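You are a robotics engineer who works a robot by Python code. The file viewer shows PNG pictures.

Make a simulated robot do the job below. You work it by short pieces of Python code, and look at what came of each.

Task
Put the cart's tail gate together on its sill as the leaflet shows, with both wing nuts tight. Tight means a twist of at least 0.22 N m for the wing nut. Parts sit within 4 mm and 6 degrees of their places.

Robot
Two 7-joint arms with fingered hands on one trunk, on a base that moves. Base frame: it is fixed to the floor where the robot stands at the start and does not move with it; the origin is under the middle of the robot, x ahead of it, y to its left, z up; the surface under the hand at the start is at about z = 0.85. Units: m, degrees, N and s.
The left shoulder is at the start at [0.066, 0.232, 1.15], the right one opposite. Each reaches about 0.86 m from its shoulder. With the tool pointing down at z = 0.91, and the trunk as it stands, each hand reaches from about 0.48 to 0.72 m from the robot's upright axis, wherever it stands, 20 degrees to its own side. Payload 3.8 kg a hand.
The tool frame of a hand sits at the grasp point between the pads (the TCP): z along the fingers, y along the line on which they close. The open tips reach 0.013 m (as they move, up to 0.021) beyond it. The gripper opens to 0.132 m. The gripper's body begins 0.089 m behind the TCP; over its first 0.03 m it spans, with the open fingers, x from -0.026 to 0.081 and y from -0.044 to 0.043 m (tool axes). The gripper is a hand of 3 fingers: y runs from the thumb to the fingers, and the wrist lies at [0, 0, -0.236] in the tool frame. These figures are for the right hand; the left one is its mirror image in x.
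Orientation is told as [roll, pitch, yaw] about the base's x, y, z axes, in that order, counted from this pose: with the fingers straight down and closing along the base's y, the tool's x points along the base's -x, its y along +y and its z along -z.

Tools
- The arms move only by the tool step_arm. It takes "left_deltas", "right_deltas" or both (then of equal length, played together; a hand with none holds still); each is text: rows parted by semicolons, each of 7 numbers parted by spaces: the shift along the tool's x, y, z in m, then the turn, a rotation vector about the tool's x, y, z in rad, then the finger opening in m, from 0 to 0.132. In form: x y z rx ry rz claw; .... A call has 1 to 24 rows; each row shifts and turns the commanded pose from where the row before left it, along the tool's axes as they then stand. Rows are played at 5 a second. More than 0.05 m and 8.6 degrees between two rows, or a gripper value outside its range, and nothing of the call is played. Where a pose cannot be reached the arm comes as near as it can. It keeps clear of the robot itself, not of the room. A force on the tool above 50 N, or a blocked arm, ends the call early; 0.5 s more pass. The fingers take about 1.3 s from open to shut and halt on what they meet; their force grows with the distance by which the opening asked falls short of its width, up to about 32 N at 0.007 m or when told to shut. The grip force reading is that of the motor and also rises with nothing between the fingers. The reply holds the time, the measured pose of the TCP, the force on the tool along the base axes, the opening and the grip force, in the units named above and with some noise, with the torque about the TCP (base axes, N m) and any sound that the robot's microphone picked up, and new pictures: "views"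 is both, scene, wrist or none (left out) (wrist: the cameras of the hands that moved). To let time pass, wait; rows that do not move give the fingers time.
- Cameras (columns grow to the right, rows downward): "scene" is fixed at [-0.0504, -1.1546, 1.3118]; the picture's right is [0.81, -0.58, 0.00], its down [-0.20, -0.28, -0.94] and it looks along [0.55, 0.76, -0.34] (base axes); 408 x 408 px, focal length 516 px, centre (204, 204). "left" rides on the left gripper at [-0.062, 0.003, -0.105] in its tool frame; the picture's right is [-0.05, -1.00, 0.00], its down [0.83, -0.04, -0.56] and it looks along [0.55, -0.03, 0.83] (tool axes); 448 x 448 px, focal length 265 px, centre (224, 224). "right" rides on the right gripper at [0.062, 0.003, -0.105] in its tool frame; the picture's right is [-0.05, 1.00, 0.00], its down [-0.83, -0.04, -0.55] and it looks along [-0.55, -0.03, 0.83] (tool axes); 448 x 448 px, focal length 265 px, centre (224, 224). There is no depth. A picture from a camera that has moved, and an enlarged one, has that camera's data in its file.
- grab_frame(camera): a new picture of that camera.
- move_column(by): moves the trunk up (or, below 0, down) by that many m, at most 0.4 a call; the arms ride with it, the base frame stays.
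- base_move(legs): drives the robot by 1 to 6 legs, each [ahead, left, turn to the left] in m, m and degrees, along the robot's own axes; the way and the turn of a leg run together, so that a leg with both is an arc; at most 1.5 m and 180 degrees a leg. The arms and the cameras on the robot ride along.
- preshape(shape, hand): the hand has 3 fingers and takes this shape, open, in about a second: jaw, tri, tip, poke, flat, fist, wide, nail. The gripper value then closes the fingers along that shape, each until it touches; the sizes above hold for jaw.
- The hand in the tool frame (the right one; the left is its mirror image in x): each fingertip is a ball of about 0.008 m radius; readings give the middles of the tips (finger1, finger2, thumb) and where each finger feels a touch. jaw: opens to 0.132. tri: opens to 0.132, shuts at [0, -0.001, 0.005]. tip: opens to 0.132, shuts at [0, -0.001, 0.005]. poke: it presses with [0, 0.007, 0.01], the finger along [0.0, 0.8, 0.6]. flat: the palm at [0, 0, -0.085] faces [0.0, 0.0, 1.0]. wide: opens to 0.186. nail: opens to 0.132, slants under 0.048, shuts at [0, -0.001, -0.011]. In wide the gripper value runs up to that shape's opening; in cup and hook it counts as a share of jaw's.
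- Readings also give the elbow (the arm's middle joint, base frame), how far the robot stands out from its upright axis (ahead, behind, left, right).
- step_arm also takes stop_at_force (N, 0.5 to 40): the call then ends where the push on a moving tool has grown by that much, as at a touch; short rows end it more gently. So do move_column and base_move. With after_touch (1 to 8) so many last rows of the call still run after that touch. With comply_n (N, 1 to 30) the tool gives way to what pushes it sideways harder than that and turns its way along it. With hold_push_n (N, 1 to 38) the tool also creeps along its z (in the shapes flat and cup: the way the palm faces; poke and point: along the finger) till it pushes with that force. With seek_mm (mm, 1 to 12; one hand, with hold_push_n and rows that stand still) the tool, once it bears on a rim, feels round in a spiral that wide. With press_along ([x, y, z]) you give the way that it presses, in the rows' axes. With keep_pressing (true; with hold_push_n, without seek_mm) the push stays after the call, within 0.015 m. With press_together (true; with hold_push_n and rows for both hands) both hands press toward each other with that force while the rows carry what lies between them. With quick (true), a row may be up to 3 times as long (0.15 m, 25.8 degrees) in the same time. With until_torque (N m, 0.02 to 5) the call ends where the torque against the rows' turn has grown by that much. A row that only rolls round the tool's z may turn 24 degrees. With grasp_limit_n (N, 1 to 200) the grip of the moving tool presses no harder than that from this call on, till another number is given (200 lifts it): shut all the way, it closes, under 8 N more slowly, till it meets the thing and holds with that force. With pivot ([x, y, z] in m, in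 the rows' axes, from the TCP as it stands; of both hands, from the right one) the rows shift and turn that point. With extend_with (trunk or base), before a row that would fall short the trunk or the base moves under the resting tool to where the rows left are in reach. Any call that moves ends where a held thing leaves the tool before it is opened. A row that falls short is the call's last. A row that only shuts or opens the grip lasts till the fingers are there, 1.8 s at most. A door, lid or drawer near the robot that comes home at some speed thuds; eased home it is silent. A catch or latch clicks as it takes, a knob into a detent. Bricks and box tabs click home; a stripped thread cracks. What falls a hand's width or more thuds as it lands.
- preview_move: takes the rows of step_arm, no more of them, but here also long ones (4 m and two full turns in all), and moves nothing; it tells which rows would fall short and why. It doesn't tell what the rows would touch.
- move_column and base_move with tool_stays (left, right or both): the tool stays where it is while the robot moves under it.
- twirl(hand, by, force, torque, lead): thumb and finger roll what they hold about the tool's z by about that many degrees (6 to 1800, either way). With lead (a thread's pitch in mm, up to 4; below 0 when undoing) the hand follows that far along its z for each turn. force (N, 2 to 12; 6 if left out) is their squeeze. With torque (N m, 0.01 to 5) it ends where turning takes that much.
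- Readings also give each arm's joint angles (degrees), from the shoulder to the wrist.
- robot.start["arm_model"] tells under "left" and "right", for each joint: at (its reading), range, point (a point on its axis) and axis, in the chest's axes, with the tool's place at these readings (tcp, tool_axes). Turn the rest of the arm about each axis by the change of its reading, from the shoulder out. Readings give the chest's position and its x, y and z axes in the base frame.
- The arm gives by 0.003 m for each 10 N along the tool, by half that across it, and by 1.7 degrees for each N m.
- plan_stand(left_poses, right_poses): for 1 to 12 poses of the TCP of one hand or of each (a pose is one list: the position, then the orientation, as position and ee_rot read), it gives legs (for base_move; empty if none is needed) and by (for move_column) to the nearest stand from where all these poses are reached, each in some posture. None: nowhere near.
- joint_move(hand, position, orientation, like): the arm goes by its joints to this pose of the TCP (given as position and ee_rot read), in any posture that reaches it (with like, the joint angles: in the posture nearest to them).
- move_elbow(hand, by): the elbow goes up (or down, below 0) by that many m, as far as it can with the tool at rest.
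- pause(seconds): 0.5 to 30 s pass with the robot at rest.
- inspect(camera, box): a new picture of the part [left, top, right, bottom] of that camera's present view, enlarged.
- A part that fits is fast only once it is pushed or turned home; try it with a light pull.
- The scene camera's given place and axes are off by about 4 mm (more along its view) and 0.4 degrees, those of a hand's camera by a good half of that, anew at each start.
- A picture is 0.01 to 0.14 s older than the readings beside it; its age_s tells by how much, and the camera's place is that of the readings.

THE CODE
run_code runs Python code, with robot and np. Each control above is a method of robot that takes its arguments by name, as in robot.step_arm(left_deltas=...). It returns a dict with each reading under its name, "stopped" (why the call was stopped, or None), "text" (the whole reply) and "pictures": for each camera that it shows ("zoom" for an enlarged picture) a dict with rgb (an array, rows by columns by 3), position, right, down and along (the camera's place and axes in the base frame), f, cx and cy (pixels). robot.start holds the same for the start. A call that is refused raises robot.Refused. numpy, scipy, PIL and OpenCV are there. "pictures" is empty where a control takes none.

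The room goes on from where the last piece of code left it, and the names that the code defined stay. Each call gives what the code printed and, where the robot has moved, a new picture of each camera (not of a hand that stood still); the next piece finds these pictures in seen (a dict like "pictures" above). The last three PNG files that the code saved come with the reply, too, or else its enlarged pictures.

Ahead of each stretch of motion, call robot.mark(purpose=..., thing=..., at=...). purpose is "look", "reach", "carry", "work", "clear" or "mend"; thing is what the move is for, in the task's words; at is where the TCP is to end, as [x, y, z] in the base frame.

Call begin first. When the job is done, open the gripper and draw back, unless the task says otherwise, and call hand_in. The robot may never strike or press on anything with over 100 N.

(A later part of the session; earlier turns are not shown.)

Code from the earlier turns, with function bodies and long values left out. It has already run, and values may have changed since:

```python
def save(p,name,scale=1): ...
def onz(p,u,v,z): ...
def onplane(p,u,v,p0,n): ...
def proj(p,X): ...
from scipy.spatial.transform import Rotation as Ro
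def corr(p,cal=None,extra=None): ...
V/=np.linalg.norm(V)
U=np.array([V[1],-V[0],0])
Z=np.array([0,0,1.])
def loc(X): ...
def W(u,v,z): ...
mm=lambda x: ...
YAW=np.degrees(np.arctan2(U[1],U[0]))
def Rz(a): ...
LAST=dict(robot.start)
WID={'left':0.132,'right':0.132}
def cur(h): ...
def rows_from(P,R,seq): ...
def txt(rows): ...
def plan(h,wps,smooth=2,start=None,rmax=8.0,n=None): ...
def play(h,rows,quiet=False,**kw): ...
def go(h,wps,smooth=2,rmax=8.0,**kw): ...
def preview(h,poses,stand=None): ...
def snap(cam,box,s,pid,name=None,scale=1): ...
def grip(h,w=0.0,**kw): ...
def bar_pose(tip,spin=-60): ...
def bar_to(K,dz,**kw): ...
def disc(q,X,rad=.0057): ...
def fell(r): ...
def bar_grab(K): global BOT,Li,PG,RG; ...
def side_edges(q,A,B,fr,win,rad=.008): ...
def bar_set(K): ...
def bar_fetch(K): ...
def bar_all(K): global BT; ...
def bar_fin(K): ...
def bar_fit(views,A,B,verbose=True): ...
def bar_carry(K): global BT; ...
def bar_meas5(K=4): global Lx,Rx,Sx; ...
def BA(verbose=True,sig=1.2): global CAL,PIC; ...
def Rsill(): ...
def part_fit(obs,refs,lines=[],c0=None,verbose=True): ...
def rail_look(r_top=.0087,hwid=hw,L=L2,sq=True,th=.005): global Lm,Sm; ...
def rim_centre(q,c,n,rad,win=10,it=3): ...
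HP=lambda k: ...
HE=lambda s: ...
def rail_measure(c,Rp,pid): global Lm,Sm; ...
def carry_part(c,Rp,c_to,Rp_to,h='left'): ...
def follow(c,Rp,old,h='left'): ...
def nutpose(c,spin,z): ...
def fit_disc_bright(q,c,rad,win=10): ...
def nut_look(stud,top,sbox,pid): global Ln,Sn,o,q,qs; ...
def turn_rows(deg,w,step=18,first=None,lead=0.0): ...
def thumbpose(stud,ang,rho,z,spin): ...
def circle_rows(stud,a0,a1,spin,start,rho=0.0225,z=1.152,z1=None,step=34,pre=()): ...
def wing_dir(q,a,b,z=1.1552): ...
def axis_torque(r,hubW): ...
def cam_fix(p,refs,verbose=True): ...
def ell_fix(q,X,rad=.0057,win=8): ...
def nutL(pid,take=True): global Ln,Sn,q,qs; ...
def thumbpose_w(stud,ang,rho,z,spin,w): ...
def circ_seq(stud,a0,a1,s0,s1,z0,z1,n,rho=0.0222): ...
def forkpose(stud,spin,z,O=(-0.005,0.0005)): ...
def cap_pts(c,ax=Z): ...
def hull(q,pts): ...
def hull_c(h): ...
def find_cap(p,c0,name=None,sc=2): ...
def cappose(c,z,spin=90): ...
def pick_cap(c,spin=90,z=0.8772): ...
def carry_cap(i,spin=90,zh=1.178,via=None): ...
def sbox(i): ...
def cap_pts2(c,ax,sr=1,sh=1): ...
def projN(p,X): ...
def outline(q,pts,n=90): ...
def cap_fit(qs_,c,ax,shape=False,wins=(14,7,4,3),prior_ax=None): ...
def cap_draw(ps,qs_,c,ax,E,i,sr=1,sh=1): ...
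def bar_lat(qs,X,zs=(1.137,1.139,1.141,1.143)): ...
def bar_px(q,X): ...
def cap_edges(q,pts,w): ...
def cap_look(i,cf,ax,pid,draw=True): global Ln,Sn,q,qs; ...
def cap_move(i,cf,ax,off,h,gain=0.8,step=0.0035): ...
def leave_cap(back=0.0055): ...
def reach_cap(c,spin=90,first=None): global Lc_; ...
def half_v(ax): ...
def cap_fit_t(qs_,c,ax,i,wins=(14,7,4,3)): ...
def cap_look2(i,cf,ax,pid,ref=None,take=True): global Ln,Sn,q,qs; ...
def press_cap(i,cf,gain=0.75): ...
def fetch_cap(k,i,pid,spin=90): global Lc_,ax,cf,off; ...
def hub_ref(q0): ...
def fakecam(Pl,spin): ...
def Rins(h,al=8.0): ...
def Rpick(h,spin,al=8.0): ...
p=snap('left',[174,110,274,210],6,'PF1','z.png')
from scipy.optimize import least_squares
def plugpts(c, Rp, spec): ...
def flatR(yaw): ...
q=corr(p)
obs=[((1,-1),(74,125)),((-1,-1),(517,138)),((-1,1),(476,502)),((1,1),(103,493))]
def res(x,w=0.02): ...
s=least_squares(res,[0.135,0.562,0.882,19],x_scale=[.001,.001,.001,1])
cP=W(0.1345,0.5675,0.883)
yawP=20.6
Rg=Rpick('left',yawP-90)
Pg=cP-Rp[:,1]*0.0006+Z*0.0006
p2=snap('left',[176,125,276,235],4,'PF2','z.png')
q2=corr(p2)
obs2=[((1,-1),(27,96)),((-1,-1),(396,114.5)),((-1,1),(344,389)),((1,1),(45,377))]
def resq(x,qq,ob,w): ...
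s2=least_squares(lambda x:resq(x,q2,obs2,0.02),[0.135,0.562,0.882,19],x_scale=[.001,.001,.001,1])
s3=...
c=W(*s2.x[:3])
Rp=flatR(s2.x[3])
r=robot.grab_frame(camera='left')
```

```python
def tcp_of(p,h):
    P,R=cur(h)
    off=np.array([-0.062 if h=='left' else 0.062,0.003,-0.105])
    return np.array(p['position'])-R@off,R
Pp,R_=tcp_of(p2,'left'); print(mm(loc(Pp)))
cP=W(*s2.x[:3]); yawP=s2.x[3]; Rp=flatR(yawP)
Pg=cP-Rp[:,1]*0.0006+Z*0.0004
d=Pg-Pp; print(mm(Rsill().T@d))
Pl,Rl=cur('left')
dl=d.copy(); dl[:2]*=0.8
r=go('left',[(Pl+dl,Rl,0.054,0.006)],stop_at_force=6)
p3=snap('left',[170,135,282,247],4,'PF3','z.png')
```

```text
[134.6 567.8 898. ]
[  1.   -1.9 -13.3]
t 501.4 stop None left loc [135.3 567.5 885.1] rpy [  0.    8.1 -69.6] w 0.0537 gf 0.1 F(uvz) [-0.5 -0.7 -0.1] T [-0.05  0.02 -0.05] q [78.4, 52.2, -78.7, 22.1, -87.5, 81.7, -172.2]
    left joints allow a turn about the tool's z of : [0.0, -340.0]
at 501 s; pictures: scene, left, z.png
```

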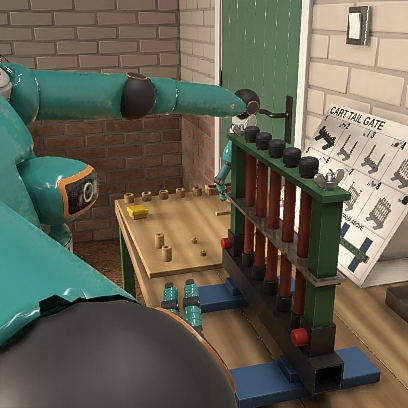

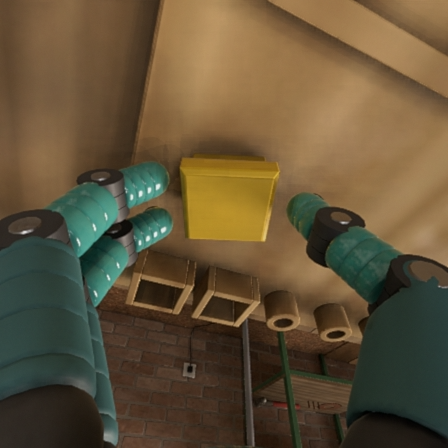

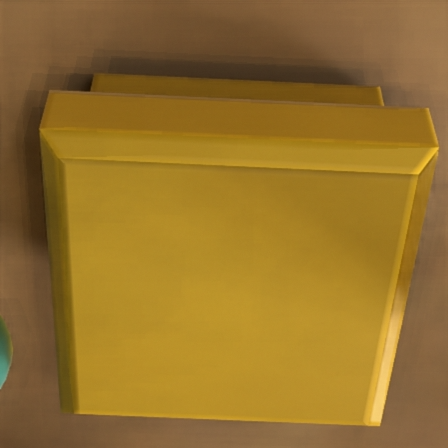

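```python
def plug_in_tool(p,h,ob,c0=None,R0_=None,w=0.02,verbose=True):
    q=corr(p); Pp,R=tcp_of(p,h)
    def pose(x):
        return c0+x[:3],Ro.from_rotvec(x[3:6]).as_matrix()@R0_
    def f(x):
        c,Rp=pose(x); o=[]
        for s_,px in ob: o+=list(np.array(proj(q,c+Rp@np.array(s_)))-px)
        return o
    s=least_squares(f,np.zeros(6),x_scale=[.001]*3+[.02]*3)
    c,Rp=pose(s.x)
    if verbose: print('c loc',mm(loc(c)),'in tool',mm(R.T@(c-Pp)),'rot(uvz)',np.round(np.degrees(Rsill().T@s.x[3:]),1),'res',np.round(s.fun,1))
    return c,Rp,R.T@(c-Pp),R.T@Rp
w=0.02
ob3=[((w,-w,0),(40,129)),((-w,-w,0),(438,148.5)),((-w,w,0),(381,425)),((w,w,0),(61,412)),((w,-w,-0.0078),(50,91)),((-w,-w,-0.0078),(428,109))]
c3,Rp3,ct3,Rt3=plug_in_tool(p3,'left',ob3,cP,flatR(yawP))
print(np.round(Rt3,3))
r=grip('left',0.0,grasp_limit_n=18)
print(LAST['left_fingertips'],r.get('left_touch'))
p4=snap('left',[170,135,282,247],4,'PF4','z.png')
```

```text
c loc [134.3 566.4 884.3] in tool [-0.2 -0.2  1. ] rot(uvz) [-0.2  0.4  0.3] res [-0.4  0.1  0.4 -0.7 -1.   0.4  0.6 -0.2  0.1  0.3  0.2  0.2]
[[ 0.005  0.99   0.141]
 [ 1.    -0.006  0.007]
 [ 0.008  0.141 -0.99 ]]
t 502.8 stop None left loc [135.3 567.4 885. ] rpy [  0.    8.1 -69.6] w 0.0369 gf 18.0 F(uvz) [ 1.2 -0.3 -0.4] T [-0.02  0.02 -0.01] q [78.4, 52.2, -78.7, 22.2, -87.5, 81.7, -172.2]
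    left_mean force : [0.02, -0.25, 0.02]
    left_touch : [[-0.0117, 0.0197, 0.0049], [0.0109, 0.0189, 0.0046], [-0.0003, -0.0197, 0.0042]]
    right_mean force : [0.03, -0.22, -0.32]
    left joints allow a turn about the tool's z of : [0.0, -340.0]
[[-0.012, 0.0246, 0.0052], [0.0117, 0.025, 0.0049], [0.0002, -0.0267, 0.0043]] [[-0.0117, 0.0197, 0.0049], [0.0109, 0.0189, 0.0046], [-0.0003, -0.0197, 0.0042]]
at 503 s; pictures: scene, left, z.png
```

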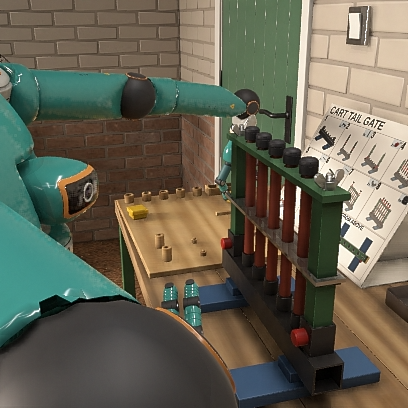

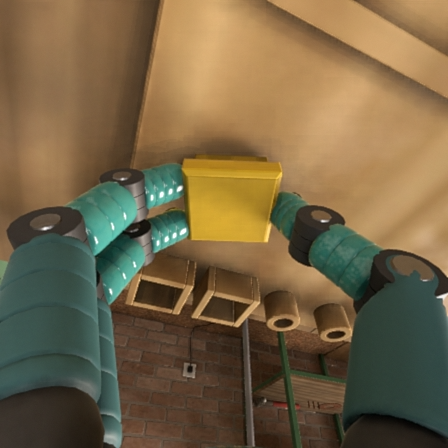

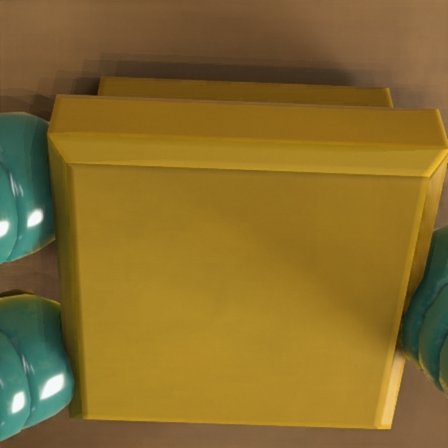

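```python
ob4=[((w,-w,0),(48,132)),((-w,-w,0),(447.5,151)),((-w,w,0),(391,429)),((w,w,0),(70,416)),((w,-w,-0.0078),(57,95)),((-w,-w,-0.0078),(438,111))]
c4,Rp4,ctL,RtL=plug_in_tool(p4,'left',ob4,cP,flatR(yawP))
def hand_for(c_to,Rp_to,ct,Rt):
    R=Rp_to@Rt.T
    return c_to-R@ct,R
RpL=np.array([U,-Z,V]).T
def slerp(Ra,Rb,t): return Ra@Ro.from_rotvec(Ro.from_matrix(Ra.T@Rb).as_rotvec()*t).as_matrix()
Pl,Rl=cur('left')
Pe,Re=hand_for(W(0,0.232,0.905),RpL,ctL,RtL)
print(mm(loc(Pe)),np.round(Rsill().T@Re,3).T)
wps=[(Pl+Z*0.025-U*0.003,Rl,0.0,0.012),(W(0.10,0.50,0.96),slerp(Rl,Re,0.15),0.0,0.035),(W(0.015,0.31,0.945),slerp(Rl,Re,0.85),0.0,0.035),(Pe+V*0.025+Z*0.006,Re,0.0,0.025),(Pe,Re,0.0,0.012)]
rows,seq=plan('left',wps)
print(len(rows)); print(robot.preview_move(left_deltas=txt(rows))['text'][:400])
for s in seq[::2]: print(mm(loc(s[0])),np.round(Rsill().T@s[1][:,2],2))
```

```text
c loc [133.4 566.  884.9] in tool [-0.2 -1.2  0.3] rot(uvz) [-0.2  0.9  0.7] res [-0.9  0.7  0.6 -0.9 -0.8  0.3  0.4 -0.2  0.8 -0.2 -0.1  0.3]
[  1.2 232.3 904.9] [[ 0.012  0.139 -0.99 ]
 [ 1.     0.015  0.015]
 [ 0.017 -0.99  -0.139]]
20
every row is in reach
left fingertips at the last pose, as now bent (base frame): [[0.534, -0.457, 0.916], [0.535, -0.454, 0.893], [0.487, -0.438, 0.904]]
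[134.9 567.4 888.2] [-0.05  0.13 -0.99]
[130.3 562.3 909.3] [-0.05  0.11 -0.99]
[110.2 521.4 943.8] [-0.02 -0.03 -1.  ]
[ 88.1 473.3 957.9] [ 0.02 -0.25 -0.97]
[ 67.5 427.4 954.3] [ 0.05 -0.49 -0.87]
[ 47.  381.5 950.6] [ 0.06 -0.7  -0.71]
[ 26.5 335.6 947. ] [ 0.06 -0.87 -0.5 ]
[ 10.5 292.5 933.4] [ 0.04 -0.96 -0.29]
[  2.1 256.2 912.1] [ 0.02 -0.99 -0.15]
[  1.2 235.4 905.6] [ 0.02 -0.99 -0.14]
at 503 s; pictures: scene
```

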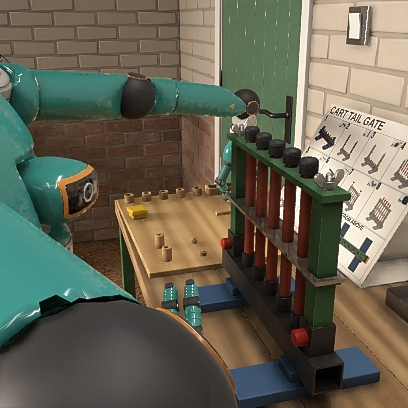

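```python
robot.mark(purpose='carry',thing='end plug to the left end of the sill',at=[float(x) for x in hand_for(W(0,0.1878,0.905),RpL,ctL,RtL)[0]])
r=play('left',rows)
print(LAST['left_elbow'],mm(loc(LAST['left_elbow'])),r.get('left_touch'))
p5=snap('left',[150,90,299,239],6,'PL1','z.png')
pr=robot.grab_frame(camera='right')['pictures']['right']; save(pr,'r.png',2)
```

```text
t 507.5 stop None left loc [  2.1 231.6 903.7] rpy [  4.8 -81.7 -93.9] w 0.0368 gf 18.0 F(uvz) [ 0.2 -0.7  0.4] T [ 0.02 -0.02 -0.04] q [24.1, 25.7, 12.8, 77.3, -75.9, 99.0, -172.1]
    left_touch : [[-0.0123, 0.0204, 0.0046], [0.0107, 0.0207, 0.0048], [-0.0001, -0.0205, 0.0028]]
    left joints allow a turn about the tool's z of : [0.0, -360.0]
[0.2955, -0.1723, 0.9114] [-296.6  408.8  911.4] [[-0.0123, 0.0204, 0.0046], [0.0107, 0.0207, 0.0048], [-0.0001, -0.0205, 0.0028]]
tile off 1 1 0.0 0.5 1589.3 1587.2
at 508 s; pictures: scene, left, z.png, r.png
```

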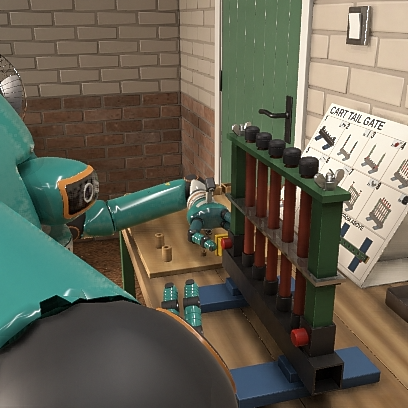

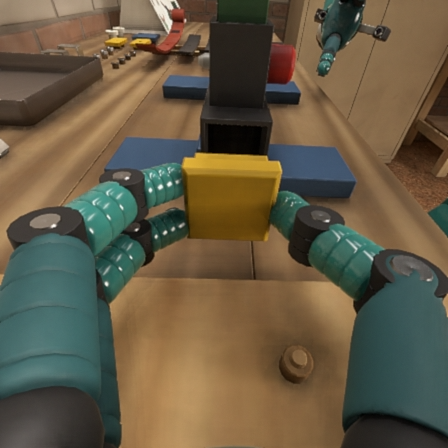

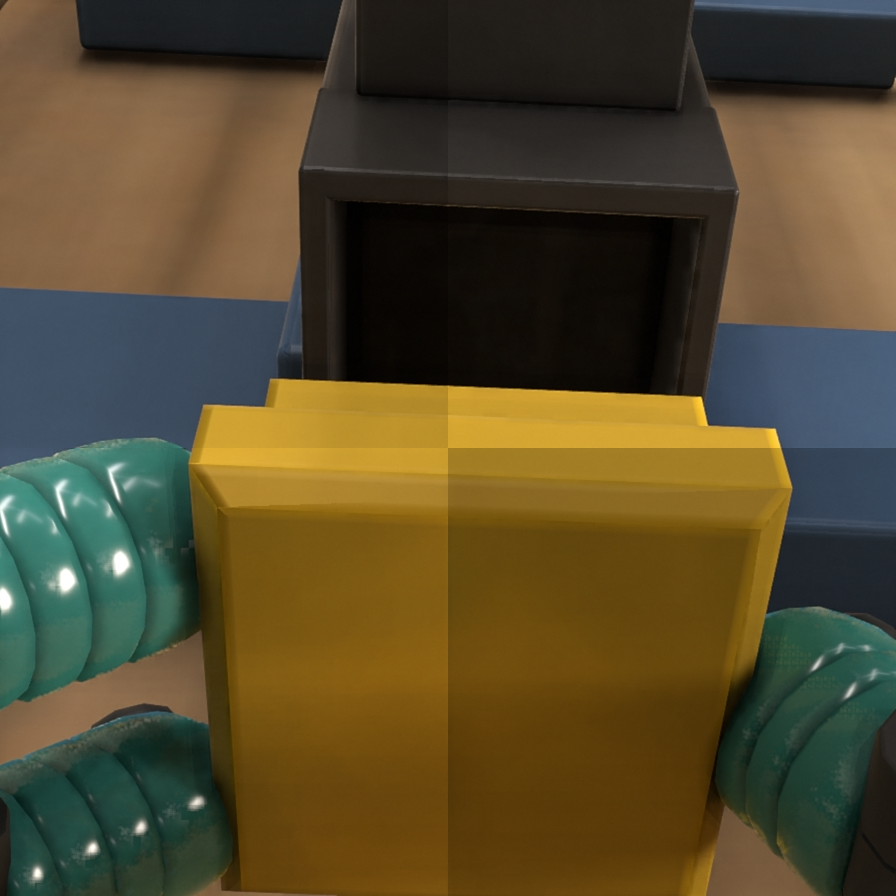

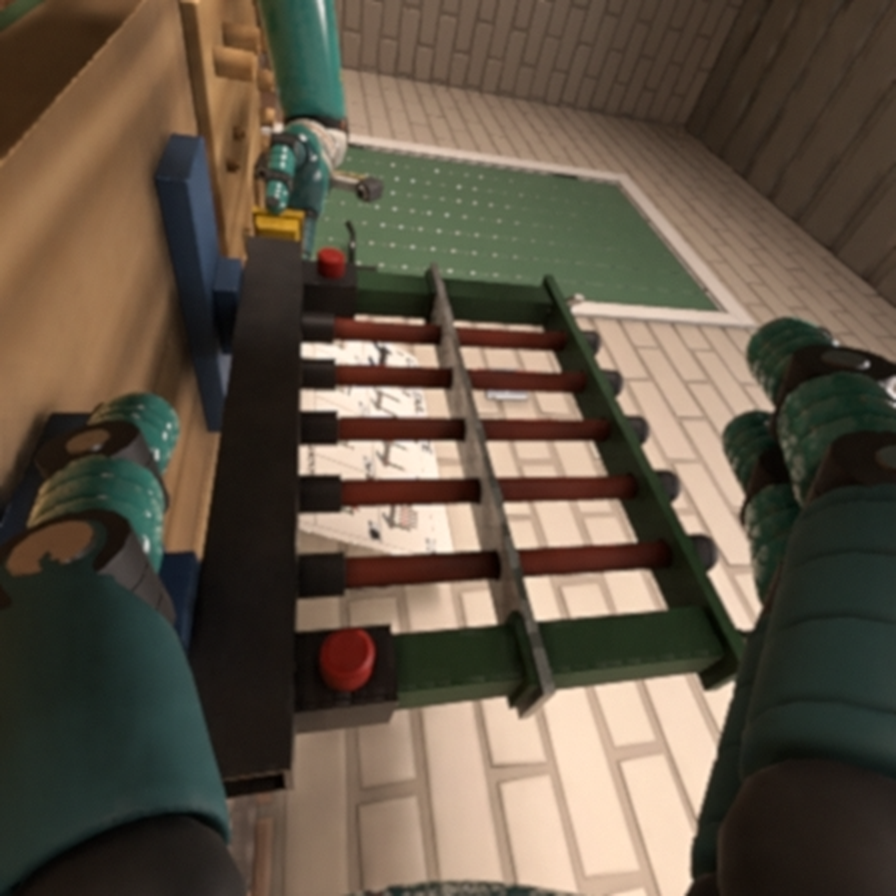

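```python
ob5=[((w,-w,0),(191,463)),((-w,-w,0),(791,489)),((w,w,0),(222,889)),((w,-w,-0.0078),(203,405)),((-w,-w,-0.0078),(776,430))]
q5=corr(p5)
for X in [W(0.02,0.18,0.925),W(-0.02,0.18,0.925),W(0.0175,0.18,0.9225),W(-0.0175,0.18,0.9225)]: print(np.round(proj(q5,X),1))
for px in [(300,168),(739,190),(327,197),(708,217)]:
    print(mm(loc(onplane(q5,*px,W(0,0.18,0.9),V))),mm(loc(onz(q5,*px,0.925))))
p5b=snap('left',[172,140,284,252],4,'PL1b','z.png')
p5r=snap('right',[108,80,182,154],6,'PR1','r.png',2)
```

```text
[293. 175.]
[735.  196.9]
[321. 204.]
[703.3 222.8]
[ 19.3 180.  925.7] [ 19.5 178.2 925. ]
[-20.3 180.  925.6] [-20.6 178.3 925. ]
[ 16.9 180.  923.2] [ 16.5 184.7 925. ]
[-17.8 180.  923.1] [-17.1 185.  925. ]
at 508 s; pictures: z.png, r.png
```

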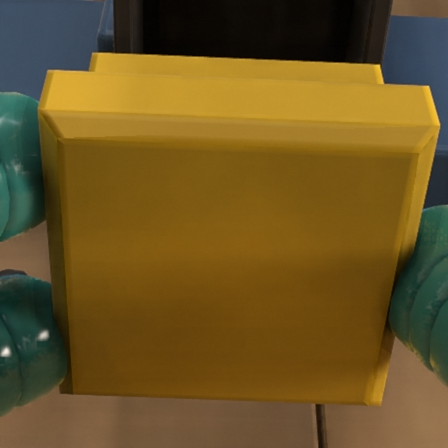

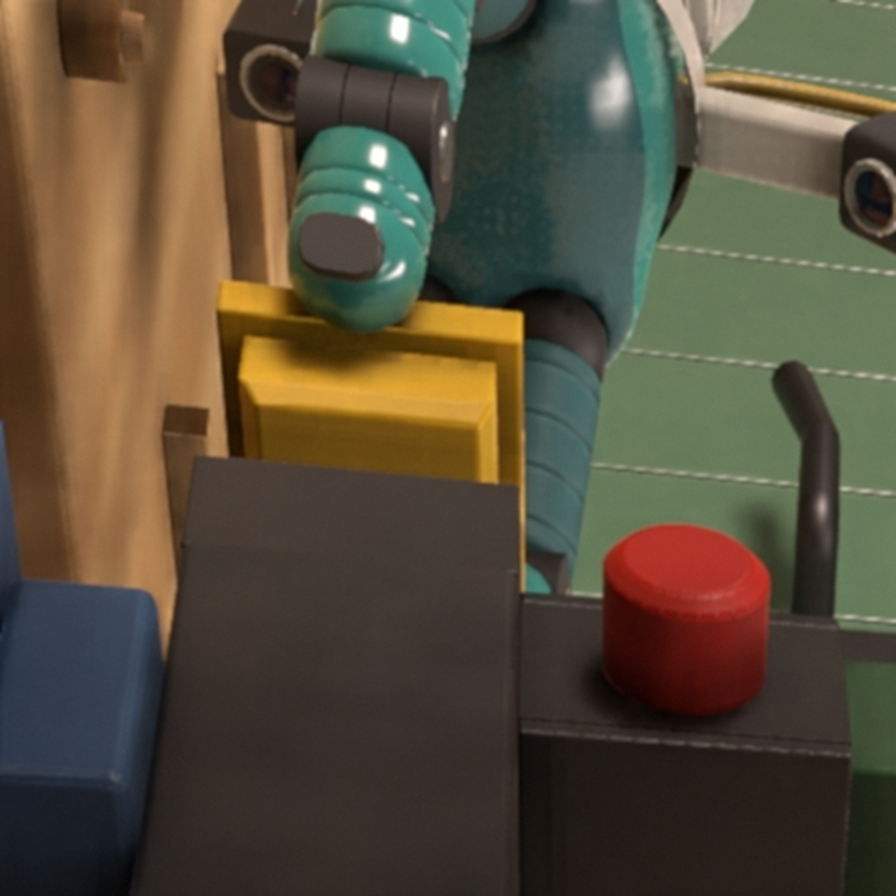

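```python
ob5b=[((w,-w,0),(39,110)),((-w,-w,0),(439,126.5)),((-w,w,0),(382,405.5)),((w,w,0),(60,393)),((w,-w,-0.0078),(47,70)),((-w,-w,-0.0078),(429,86))]
c5,Rp5,ctL,RtL=plug_in_tool(p5b,'left',ob5b,W(0,0.232,0.905),RpL)
print('plug tip centre',mm(loc(c5-Rp5[:,2]*0.022)))
print('tube by left cam: u %.1f z %.1f'%((19.3-20.3)/2,925.65-20))
qr=corr(p5r)
for px in [(196,457),(518,487)]:
    print('tube',mm(loc(onplane(qr,px[0]/2,px[1]/2,W(-0.02,0,0.9),U))))
for px in [(219,312),(523,342),(221,283),(523,311)]:
    print('cap',mm(loc(onplane(qr,px[0]/2,px[1]/2,c5-U*0.02,U))))
for px in [(240,376),(497,402),(244,337),(496,362)]:
    print('plug',mm(loc(onplane(qr,px[0]/2,px[1]/2,c5-U*0.017,U))))
for px in [(258,407),(481,429)]:
    print('tip',mm(loc(onplane(qr,px[0]/2,px[1]/2,c5-U*0.015,U))))
```

```text
c loc [  1.9 231.3 905.2] in tool [-1.  -1.2  0.5] rot(uvz) [-0.2  0.2  0.5] res [-1.4 -0.7  0.8 -0.7 -1.  -0.3  0.7  0.1  0.8  1.   0.1  0.7]
plug tip centre [  2.1 209.3 905.3]
tube by left cam: u -0.5 z 905.6
tube [-20.  177.5 887.4]
tube [-20.  177.5 926.6]
cap [-18.1 219.6 887.3]
cap [-18.1 220.1 926.8]
cap [-18.1 227.9 887. ]
cap [-18.1 229.  926.8]
plug [-15.1 208.6 890.4]
plug [-15.1 208.5 923.5]
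plug [-15.1 219.4 890.3]
plug [-15.1 219.6 923.2]
tip [-13.1 204.6 892.8]
tip [-13.1 204.5 921.4]
at 508 s; pictures: none, as the robot has not moved
```

```python
Pl,Rl=cur('left')
r=go('left',[(Pl-U*0.0021-V*0.025+Z*0.0002,Rl,0.0,0.008)],stop_at_force=5)
print(mm(loc(LAST['left_elbow'])))
p6=snap('left',[172,110,284,222],4,'PL2','z.png',2)
p6r=snap('right',[108,80,182,154],6,'PR2','r.png',2)
```

```text
t 509.3 stop None left loc [ -0.2 206.  905.2] rpy [  5.  -81.7 -94.1] w 0.0368 gf 17.9 F(uvz) [-0.2 -0.5 -0.9] T [0.01 0.01 0.01] q [23.5, 23.6, 11.0, 80.8, -77.2, 96.4, -170.2]
    left_touch : [[-0.0117, 0.0206, 0.0047], [0.011, 0.0205, 0.0049], [0.0005, -0.0201, 0.0036]]
    left joints allow a turn about the tool's z of : [0.0, -360.0]
[-297.2  399.2  909.1]
at 509 s; pictures: scene, left, z.png, r.png
```

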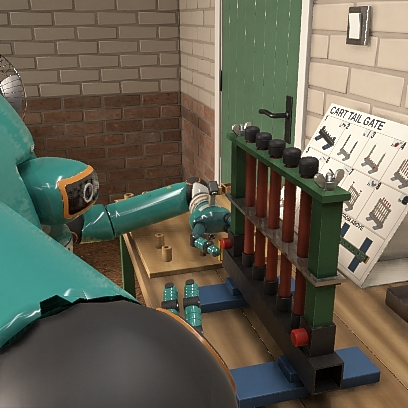

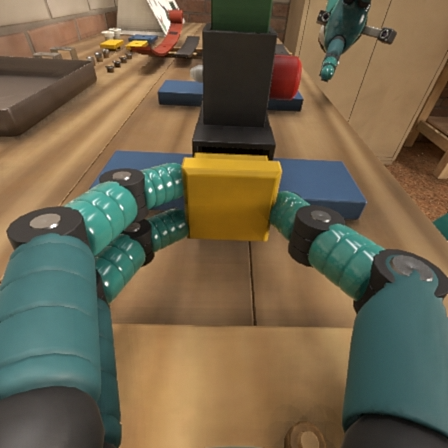

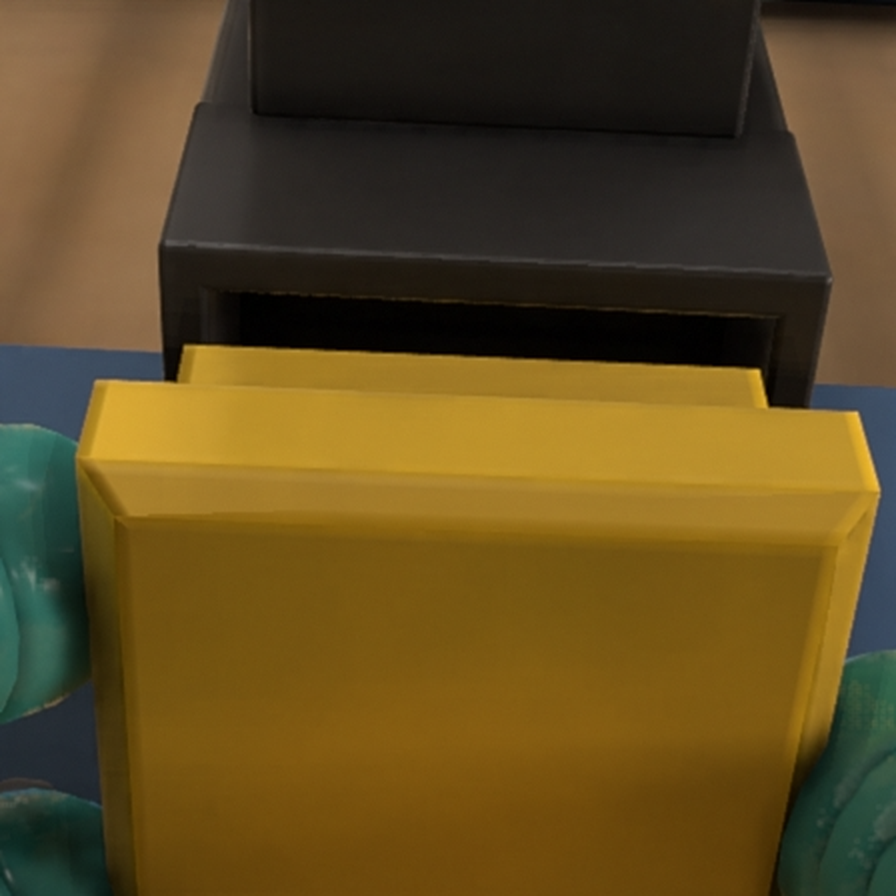

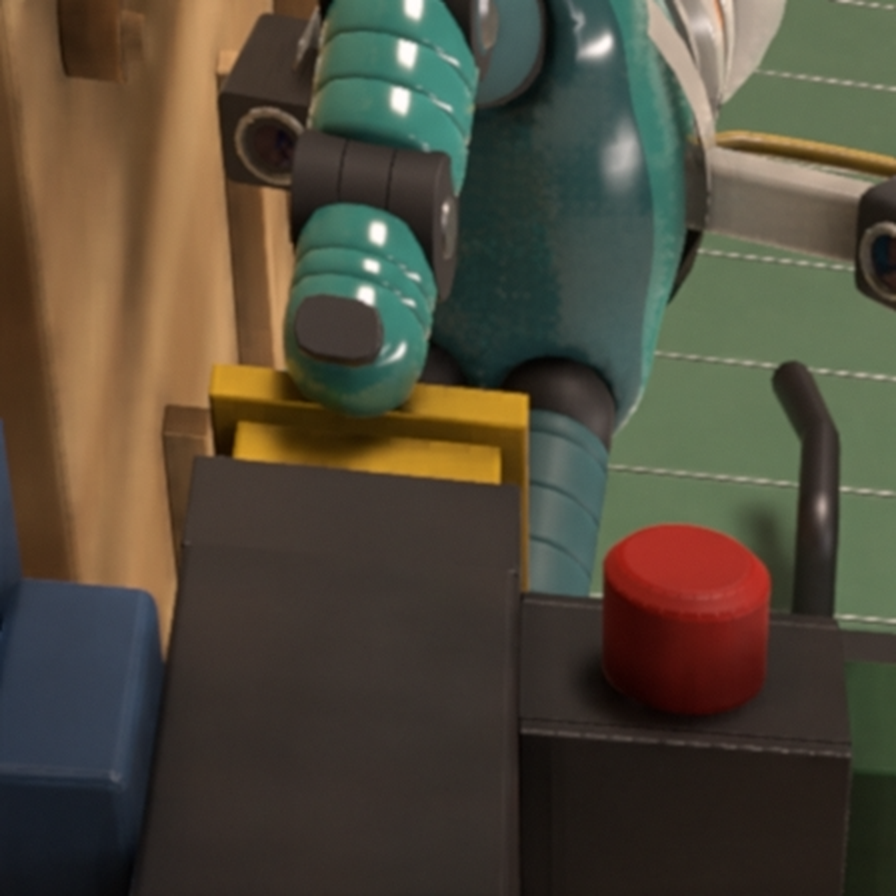

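```python
q6=corr(p6); Pp,R_=tcp_of(p6,'left')
c6=Pp+R_@ctL
print('plug',mm(loc(c6)),mm(loc(c6-(R_@RtL)[:,2]*0.022)))
for px in [(160,243),(832,276),(201,286),(785,316)]:
    print('tube',mm(loc(onplane(q6,px[0]/2,px[1]/2,W(0,0.18,0.9),V))))
for px in [(183,345),(760,370)]:
    print('plug edge',mm(loc(onplane(q6,px[0]/2,px[1]/2,c6-V*0.018,V))))
qr=corr(p6r)
for px in [(196,457),(518,487)]:
    print('tube',mm(loc(onplane(qr,px[0]/2,px[1]/2,W(-0.02,0,0.9),U))))
for px in [(210,396),(528,427),(213,365),(529,395)]:
    print('cap',mm(loc(onplane(qr,px[0]/2,px[1]/2,c6-U*0.02,U))))
```

```text
plug [ -0.3 204.8 907.7] [ -0.1 182.8 907.8]
tube [ 18.5 180.  926.9]
tube [-20.9 180.  926.8]
tube [ 16.2 180.  924.3]
tube [-18.6 180.  924.1]
plug edge [ 16.5 186.8 924. ]
plug edge [-16.5 186.8 924.1]
tube [-20.  177.6 887.5]
tube [-20.  177.6 926.6]
cap [-20.3 192.7 888.2]
cap [-20.3 192.7 927.8]
cap [-20.3 200.8 888. ]
cap [-20.3 201.3 927.8]
at 509 s; pictures: none, as the robot has not moved
```

```python
Pl,Rl=cur('left')
P1=Pl-U*0.0009-Z*0.0007-V*0.004
Pend=P1-V*0.0215
robot.mark(purpose='work',thing='press the end plug into the left end of the sill',at=[float(x) for x in P1-V*0.013])
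seq=[(P1,Rl,0.0)]+[(P1-V*0.0215*k/8,Rl,0.0) for k in range(1,9)]
rows=rows_from(Pl,Rl,seq)
r=play('left',rows,stop_at_force=17)
print(r.get('heard'), mm(loc(LAST['left_elbow'])))
p7=snap('left',[172,110,284,222],4,'PL3','z.png',2)
p7r=snap('right',[108,80,182,154],6,'PR3','r.png',2)
```

```text
t 511.5 stop None left loc [ -0.4 188.6 905. ] rpy [  4.6 -81.7 -93.4] w 0.0372 gf 17.3 F(uvz) [ 0.3 13.5  1. ] T [0.02 0.01 0.02] q [23.1, 21.1, 10.8, 83.3, -79.5, 95.1, -168.7]
    left_touch : [[-0.0122, 0.0208, 0.0053], [0.0116, 0.0203, 0.0048], [0.0007, -0.0195, 0.0025]]
    left joints allow a turn about the tool's z of : [0.0, -360.0]
    heard : snap
snap [-302.5  386.7  900.3]
at 512 s; pictures: scene, left, z.png, r.png
```

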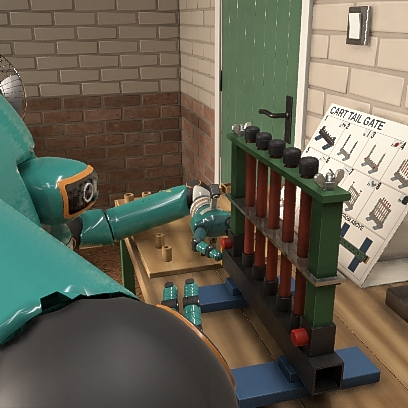

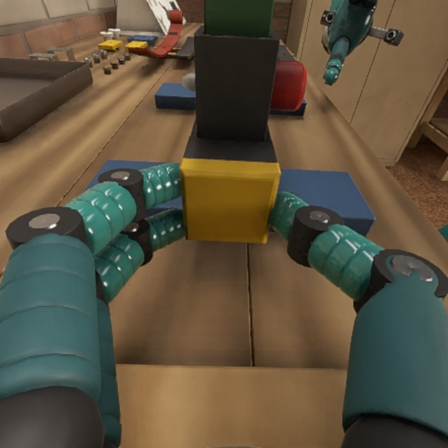

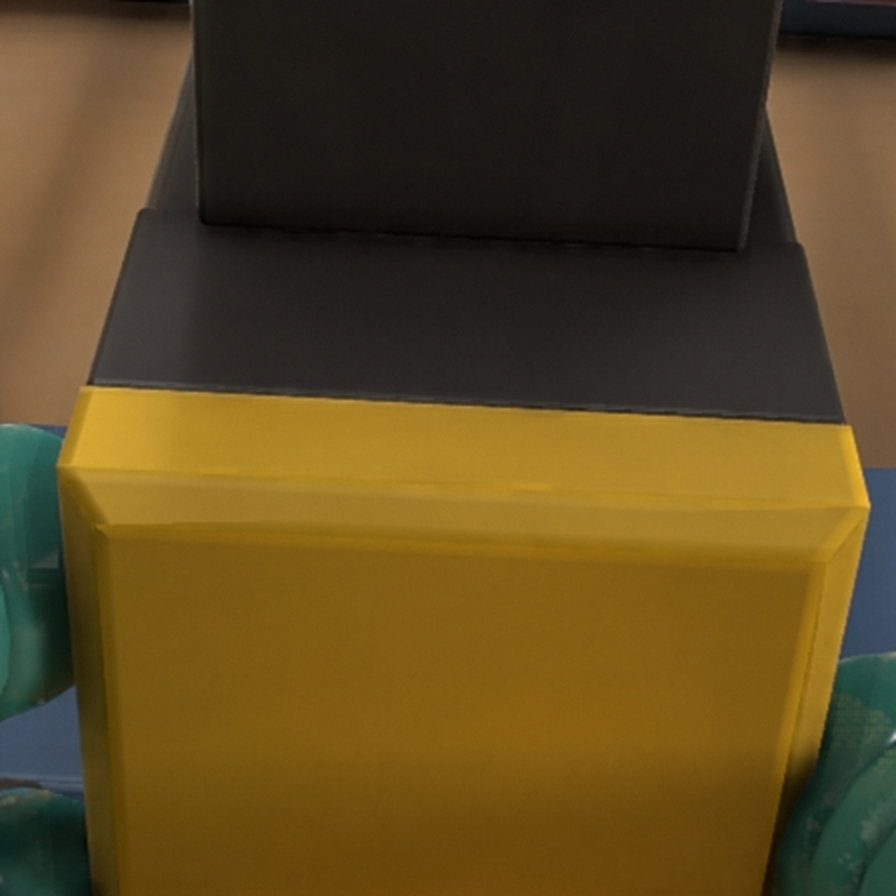

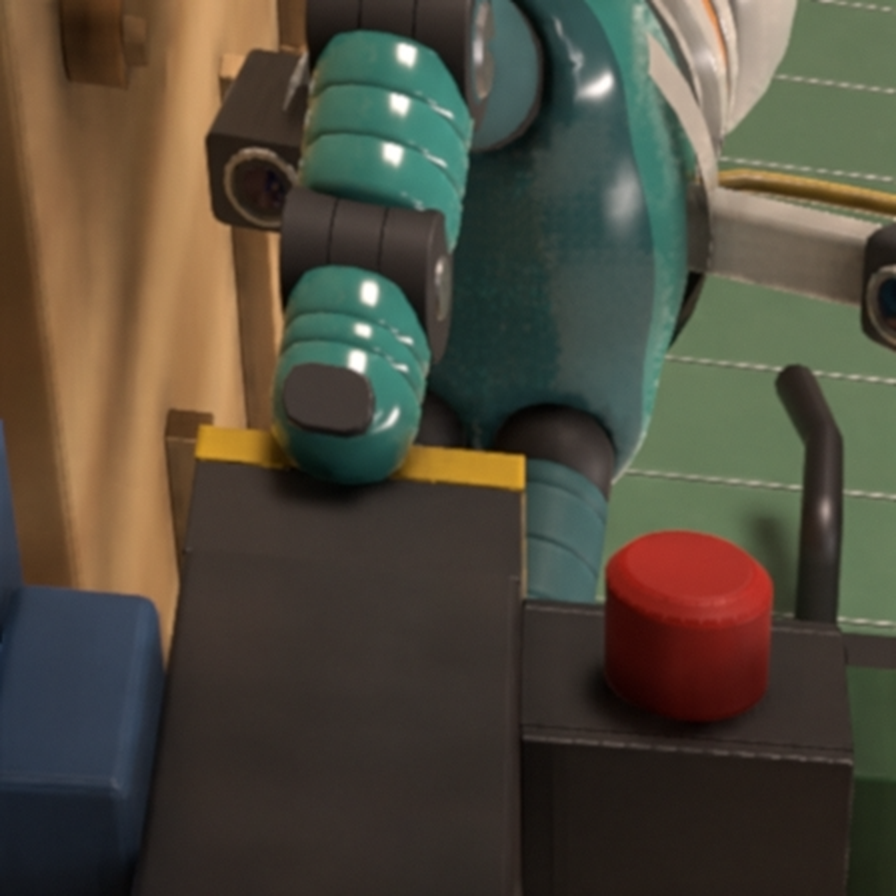

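```python
AM=robot.start['arm_model']
def chest():
    return np.array(LAST['chest position']),np.array(LAST['chest axes']).T
def fk(h,qd,ch=None):
    m=AM[h]; c,Rc=ch if ch else chest()
    Rt=np.eye(3); t=np.zeros(3); pts=[]
    for i in range(7):
        a=np.array(m['axis'][i]); a/=np.linalg.norm(a); p_=np.array(m['point'][i])
        pts.append(c+Rc@(Rt@p_+t))
        Ri=Ro.from_rotvec(a*np.radians(qd[i]-m['at'][i])).as_matrix()
        t=t+Rt@(p_-Ri@p_); Rt=Rt@Ri
    P=c+Rc@(Rt@np.array(m['tcp'])+t); R=Rc@Rt@np.array(m['tool_axes']).T
    return P,R,pts
for h in ['left','right']:
    P,R,pts=fk(h,LAST[h+'_joint angles']); print(h,mm(loc(P)),mm(loc(cur(h)[0])),np.round(np.degrees(Ro.from_matrix(R.T@cur(h)[1]).magnitude()),1),mm(loc(pts[3])),mm(loc(LAST[h+'_elbow'])))
def ik(h,P,R,q0,fix=None,ch=None):
    lo=np.array(AM[h]['range'])[:,0]-20; hi=np.array(AM[h]['range'])[:,1]+40
    lo[6]=-260;hi[6]=260
    def f(qd):
        p_,r_,pts=fk(h,qd,ch)
        o=list((p_-P)*1000)+list(np.degrees(Ro.from_matrix(r_.T@R).as_rotvec())*3)
        if fix is not None: o.append((pts[3][2]-fix)*300)
        return o+list((qd-q0)*0.001)
    s=least_squares(f,np.clip(q0,lo+1,hi-1),bounds=(lo,hi)); return s.x,np.abs(s.fun[:6]).max()
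q0=np.array(LAST['right_joint angles'])
for ez in [1.25,1.18,1.1,1.0,0.92]:
    qd,e=ik('right',W(0,-0.2,0.905),Rins('right'),q0,ez); q0=qd
    print(ez,np.round(qd),round(e,2),mm(loc(fk('right',qd)[2][3])))
print()
q0=np.array(LAST['right_joint angles'])
for sp in [12,102]:
  q0=np.array(LAST['right_joint angles'])
  for ez in [1.35,1.28,1.2,1.1]:
    qd,e=ik('right',W(-0.124,0.217,0.885),Rpick('right',sp),q0,ez); q0=qd
    print(sp,ez,np.round(qd),round(e,2),mm(loc(fk('right',qd)[2][3])))
```

```text
left [ -0.9 187.  905.7] [ -0.4 188.6 905. ] 0.1 [-301.3  387.2  902.5] [-302.5  386.7  900.3]
right [-153.8 -139.6  964.2] [-154.8 -140.   962.6] 0.0 [-272.4 -489.3 1179.1] [-274.6 -491.7 1178.8]
1.25 [  94.   48. -164.   72.   60.   92.  111.] 5.36 [-136.6 -358.3 1207.5]
1.18 [  92.   44. -167.   67.   64.   98.  111.] 1.2 [-129.9 -345.8 1189.1]
1.1 [  88.   42. -167.   61.   66.  103.  113.] 9.0 [-129.3 -341.1 1165.2]
1.0 [  82.   39. -167.   49.   70.  110.  118.] 19.26 [-133.1 -334.4 1125.4]
0.92 [  53.   28. -150.  -18.   76.  121.  157.] 22.48 [-211.8 -313.   969.8]

12 1.35 [ 151.  -15. -130.   85.  168.  -29.  -36.] 0.05 [-261.8   51.  1349.3]
12 1.28 [ 120.    0. -104.   86.  103.  -55.    2.] 0.0 [-144.8  -41.7 1280. ]
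12 1.2 [103.   2. -88.  86.  84. -74.   4.] 0.0 [-119.2  -75.4 1200. ]
12 1.1 [ 83.  -2. -71.  86.  63. -95.  -3.] 0.0 [-131.7  -87.3 1100. ]
102 1.35 [ 147.  -12. -135.   85.   12.   30.   28.] 0.14 [-238.7   34.7 1347.8]
102 1.28 [ 119.    5. -106.   86.  -65.   47.   80.] 0.0 [-132.1  -66.8 1280. ]
102 1.2 [101.   7. -89.  86. -87.  66.  85.] 0.0 [-109.2 -102.9 1200. ]
102 1.1 [  82.    3.  -69.   86. -108.   88.   82.] 0.0 [-122.7 -113.5 1100. ]
at 512 s; pictures: none, as the robot has not moved
```

```python
def ikl(h,P,R,q0,ch=None):
    lo=np.array(AM[h]['range'])[:,0]; hi=np.array(AM[h]['range'])[:,1]
    def f(qd):
        p_,r_,pts=fk(h,qd,ch)
        return list((p_-P)*1000)+list(np.degrees(Ro.from_matrix(r_.T@R).as_rotvec())*3)+list((qd-q0)*0.001)
    s=least_squares(f,np.clip(q0,lo+1,hi-1),bounds=(lo,hi),max_nfev=60); return s.x,np.abs(s.fun[:6]).max()
rng=np.random.default_rng(0)
lo=np.array(AM['right']['range'])[:,0]; hi=np.array(AM['right']['range'])[:,1]
sol=[]
for k in range(60):
    qd,e=ikl('right',W(0,-0.2,0.905),Rins('right'),rng.uniform(lo,hi))
    if e<0.3: sol.append((fk('right',qd)[2][3][2],qd))
for ez,qd in sorted(sol,key=lambda s:s[0]): print(np.round(qd),mm(loc(fk('right',qd)[2][3])))
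Pr,Rr=cur('right')
preview('right',[(W(-0.1,-0.25,0.96),Rins('right')),(W(0,-0.24,0.93),Rins('right')),(W(0,-0.18,0.905),Rins('right'))])
```

```text
[  32.   19.   28.   68.   91. -115.    6.] [-271.1 -308.8  922.1]
[  31.   21.   25.   68.   94. -113.    6.] [-274.8 -316.9  923.2]
[  30.   23.   21.   68.   98. -110.    5.] [-279.7 -328.8  925.8]
[  29.   26.   17.   68.  102. -107.    5.] [-284.  -340.8  929.4]
[  29.   28.   14.   68.  104. -105.    5.] [-286.4 -348.2  932.1]
[  28.   33.    6.   68.  112. -100.    3.] [-292.4 -371.2  943.2]
[ 28.  34.   4.  68. 113. -99.   2.] [-293.2 -375.4  945.7]
[ 28.  40.  -5.  68. 122. -93.  -1.] [-295.9 -398.   962. ]
[ 28.  40.  -5.  68. 122. -93.  -1.] [-295.9 -398.4  962.3]
[ 32.  53. -28.  68. -37.  82. 170.] [-289.9 -439.6 1011.1]
[ 35.  57. -37.  69. 151. -80. -15.] [-283.6 -449.8 1031.5]
[ 35.  57. -38.  69. 151. -79. -15.] [-283.4 -450.  1032. ]
[ 35.  57. -38.  69. -29.  79. 165.] [-282.9 -450.6 1033.3]
[ 35.  57. -39.  69. 151. -79. -15.] [-282.8 -450.7 1033.7]
[ 37.  59. -43.  69. 155. -78. -18.] [-279.3 -454.1 1043. ]
[ 40.  61. -51.  69. -19.  77. 159.] [-272.6 -458.4 1058.3]
[ 42.  62. -55.  69. 164. -76. -23.] [-269.  -459.9 1066. ]
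[ 48.  65. -66.  69.  -8.  75. 152.] [-258.1 -461.9 1086.4]
[ 48.  65. -67.  69.  -7.  75. 151.] [-256.9 -461.9 1088.5]
[ 59.  67. -88.  69.   7.  75. 142.] [-234.7 -457.4 1121.8]
[ 61.  67. -90.  69.   8.  75. 141.] [-232.4 -456.5 1124.8]
[ 64.  67. -95.  69.  12.  75. 139.] [-226.1 -453.6 1132.6]
[  67.   66. -102.   69. -164.  -76.  -44.] [-218.4 -449.4 1141.6]
[  67.   66. -102.   69. -164.  -76.  -44.] [-218.4 -449.4 1141.6]
[  67.   66. -102.   69. -164.  -76.  -44.] [-218.4 -449.4 1141.6]
[  67.   66. -102.   69. -164.  -76.  -44.] [-218.4 -449.4 1141.6]
[  67.   66. -102.   69. -164.  -76.  -44.] [-218.4 -449.4 1141.6]
[  69.   66. -106.   69.   18.   77.  134.] [-213.9 -446.6 1146.5]
[  69.   66. -106.   69. -161.  -77.  -46.] [-213.6 -446.4 1146.8]
[  71.   65. -110.   69. -159.  -77.  -47.] [-208.9 -443.1 1151.8]
[  76.   64. -120.   69. -152.  -79.  -52.] [-195.9 -433.  1163.9]
[  80.   62. -127.   69.   33.   81.  126.] [-186.3 -424.2 1171.6]
[  88.   55. -147.   69.   47.   87.  118.] [-158.3 -392.  1188.1]
every row is in reach
right fingertips at the last pose, as now bent (base frame): [[0.44, -0.849, 0.916], [0.439, -0.852, 0.892], [0.3, -0.799, 0.904]]
at 512 s; pictures: scene
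```

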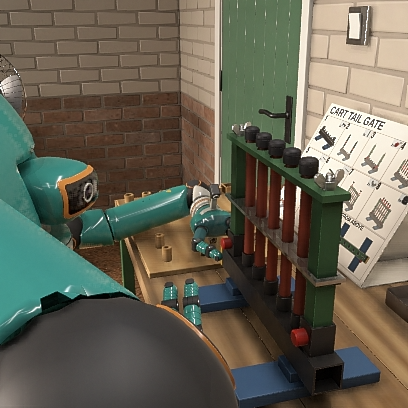

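```python
Pl,Rl=cur('left')
Rpk=Rz(35)@Ro.from_rotvec(U*np.radians(35)).as_matrix()@Rl
print(np.round(Rsill().T@Rpk[:,2],2))
Ppk=W(-0.01,0.44,1.0)
Pa=Pl+V*0.004
pre=rows_from(Pl,Rl,[(Pa,Rl,0.0),(Pa,Rl,0.056)])
wps=[(Pa+V*0.028+Z*0.008,Rl,0.06,0.014),(W(0,0.29,0.965),slerp(Rl,Rpk,0.35),0.06,0.03),(Ppk,Rpk,0.06,0.035)]
WID['left']=0.056
rows,seq=plan('left',wps,start=(Pa,Rl,0.056))
WID['left']=0.0
print(len(rows)); print(np.round(np.array(pre+rows)[:5],4))
print(robot.preview_move(left_deltas=txt(pre+rows))['text'][:400])
qd=np.array(LAST['left_joint angles'])
for s in seq[::2]+seq[-1:]:
    qd,e=ikl('left',s[0],s[1],qd); pts=fk('left',qd)[2]
    print(mm(loc(s[0])),np.round(qd),round(e,1),'elbow',mm(loc(pts[3])),'wrist',mm(loc(s[0]-s[1][:,2]*0.236)))
```

```text
[ 0.44 -0.58 -0.69]
Traceback (most recent call last):
  File "code229", line 9, in <module>
    rows,seq=plan('left',wps,start=(Pa,Rl,0.056))
             ~~~~^^^^^^^^^^^^^^^^^^^^^^^^^^^^^^^^
  File "code17", line 17, in plan
    P,R=cur(h) if start is None else start;w=WID[h]
    ^^^
ValueError: too many values to unpack (expected 2)
at 512 s; pictures: none, as the robot has not moved
```

```python
WID['left']=0.056
rows,seq=plan('left',wps,start=(Pa,Rl))
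WID['left']=0.0
print(len(rows)); print(np.round(np.array(pre+rows)[:5],4))
print(robot.preview_move(left_deltas=txt(pre+rows))['text'][:400])
qd=np.array(LAST['left_joint angles'])
for s in seq[::2]+seq[-1:]:
    qd,e=ikl('left',s[0],s[1],qd); pts=fk('left',qd)[2]
    print(mm(loc(s[0])),np.round(qd),round(e,1),'elbow',mm(loc(pts[3])),'wrist',mm(loc(s[0]-s[1][:,2]*0.236)))
```

```text
12
[[ 0.0006  0.0001 -0.004   0.      0.      0.      0.    ]
 [ 0.      0.      0.      0.      0.      0.      0.056 ]
 [-0.0005  0.0001 -0.0035  0.     -0.     -0.      0.0578]
 [-0.0012  0.0002 -0.0091  0.      0.      0.      0.0596]
 [-0.0039  0.0004 -0.0152 -0.0116  0.0126 -0.0054  0.06  ]]
every row is in reach
left fingertips at the last pose, as now bent (base frame): [[0.6, -0.255, 1.004], [0.596, -0.239, 0.987], [0.548, -0.259, 0.996]]
[ -0.4 196.  906. ] [  23.   22.   11.   82.  -79.   96. -169.] 0.0 elbow [-300.1  391.5  904.7] wrist [ -5.5 429.5 939.9]
[ -0.4 219.3 914.6] [  23.   24.   13.   82.  -78.   97. -168.] 0.0 elbow [-300.6  404.4  910.1] wrist [ -8.2 452.2 951.4]
[ -0.2 260.5 942.9] [  21.   29.   17.   91.  -79.   96. -158.] 0.0 elbow [-313.   434.2  920.3] wrist [ -30.8  486.1 1004.9]
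[ -1.6 313.2 969.8] [  19.   36.   22.   98.  -82.   95. -147.] 0.0 elbow [-326.8  470.4  939.3] wrist [ -60.5  520.5 1065.9]
[ -5.8 377.2 985.4] [  16.   44.   26.  102.  -86.   95. -140.] 0.0 elbow [-343.5  505.7  964.9] wrist [ -90.5  553.9 1116.9]
[ -9.4 431.3 998. ] [  14.   50.   30.  103.  -90.   97. -135.] 0.0 elbow [-355.   530.8  989.9] wrist [-110.1  575.  1155.9]
[ -10.  440. 1000.] [  14.   51.   30.  103.  -91.   97. -134.] 0.0 elbow [-356.6  534.4  994.2] wrist [-112.7  577.8 1161.7]
at 512 s; pictures: scene
```

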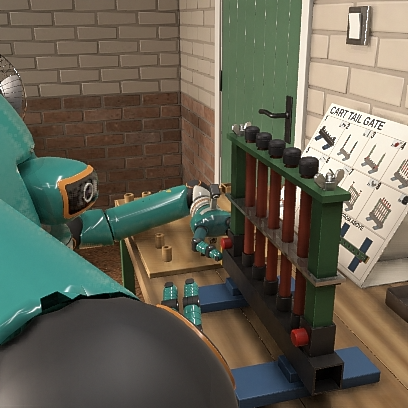

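```python
robot.mark(purpose='clear',thing='left end plug',at=[float(x) for x in Ppk])
pre=rows_from(Pl,Rl,[(Pl+V*0.0055,Rl,0.0),(Pl+V*0.0055,Rl,0.056)])
r=play('left',pre+rows)
print(mm(loc(LAST['left_elbow'])))
pl=robot.grab_frame(camera='left')['pictures']['left']; save(pl,'l.png',2)
ps=robot.grab_frame(camera='scene')['pictures']['scene']; save(ps,'s.png',2)
```

```text
t 515.6 stop None left loc [-10.9 434.6 998.1] rpy [  1.3 -47.  -55.4] w 0.0601 gf 0.1 F(uvz) [ 0.4  0.1 -0.5] T [-0.02 -0.02 -0.03] q [12.6, 52.1, 29.3, 103.5, -89.6, 94.6, -133.5]
    left joints allow a turn about the tool's z of : [30.0, -300.0]
[-364.3  535.3  995.3]
at 516 s; pictures: scene, left, l.png, s.png
```

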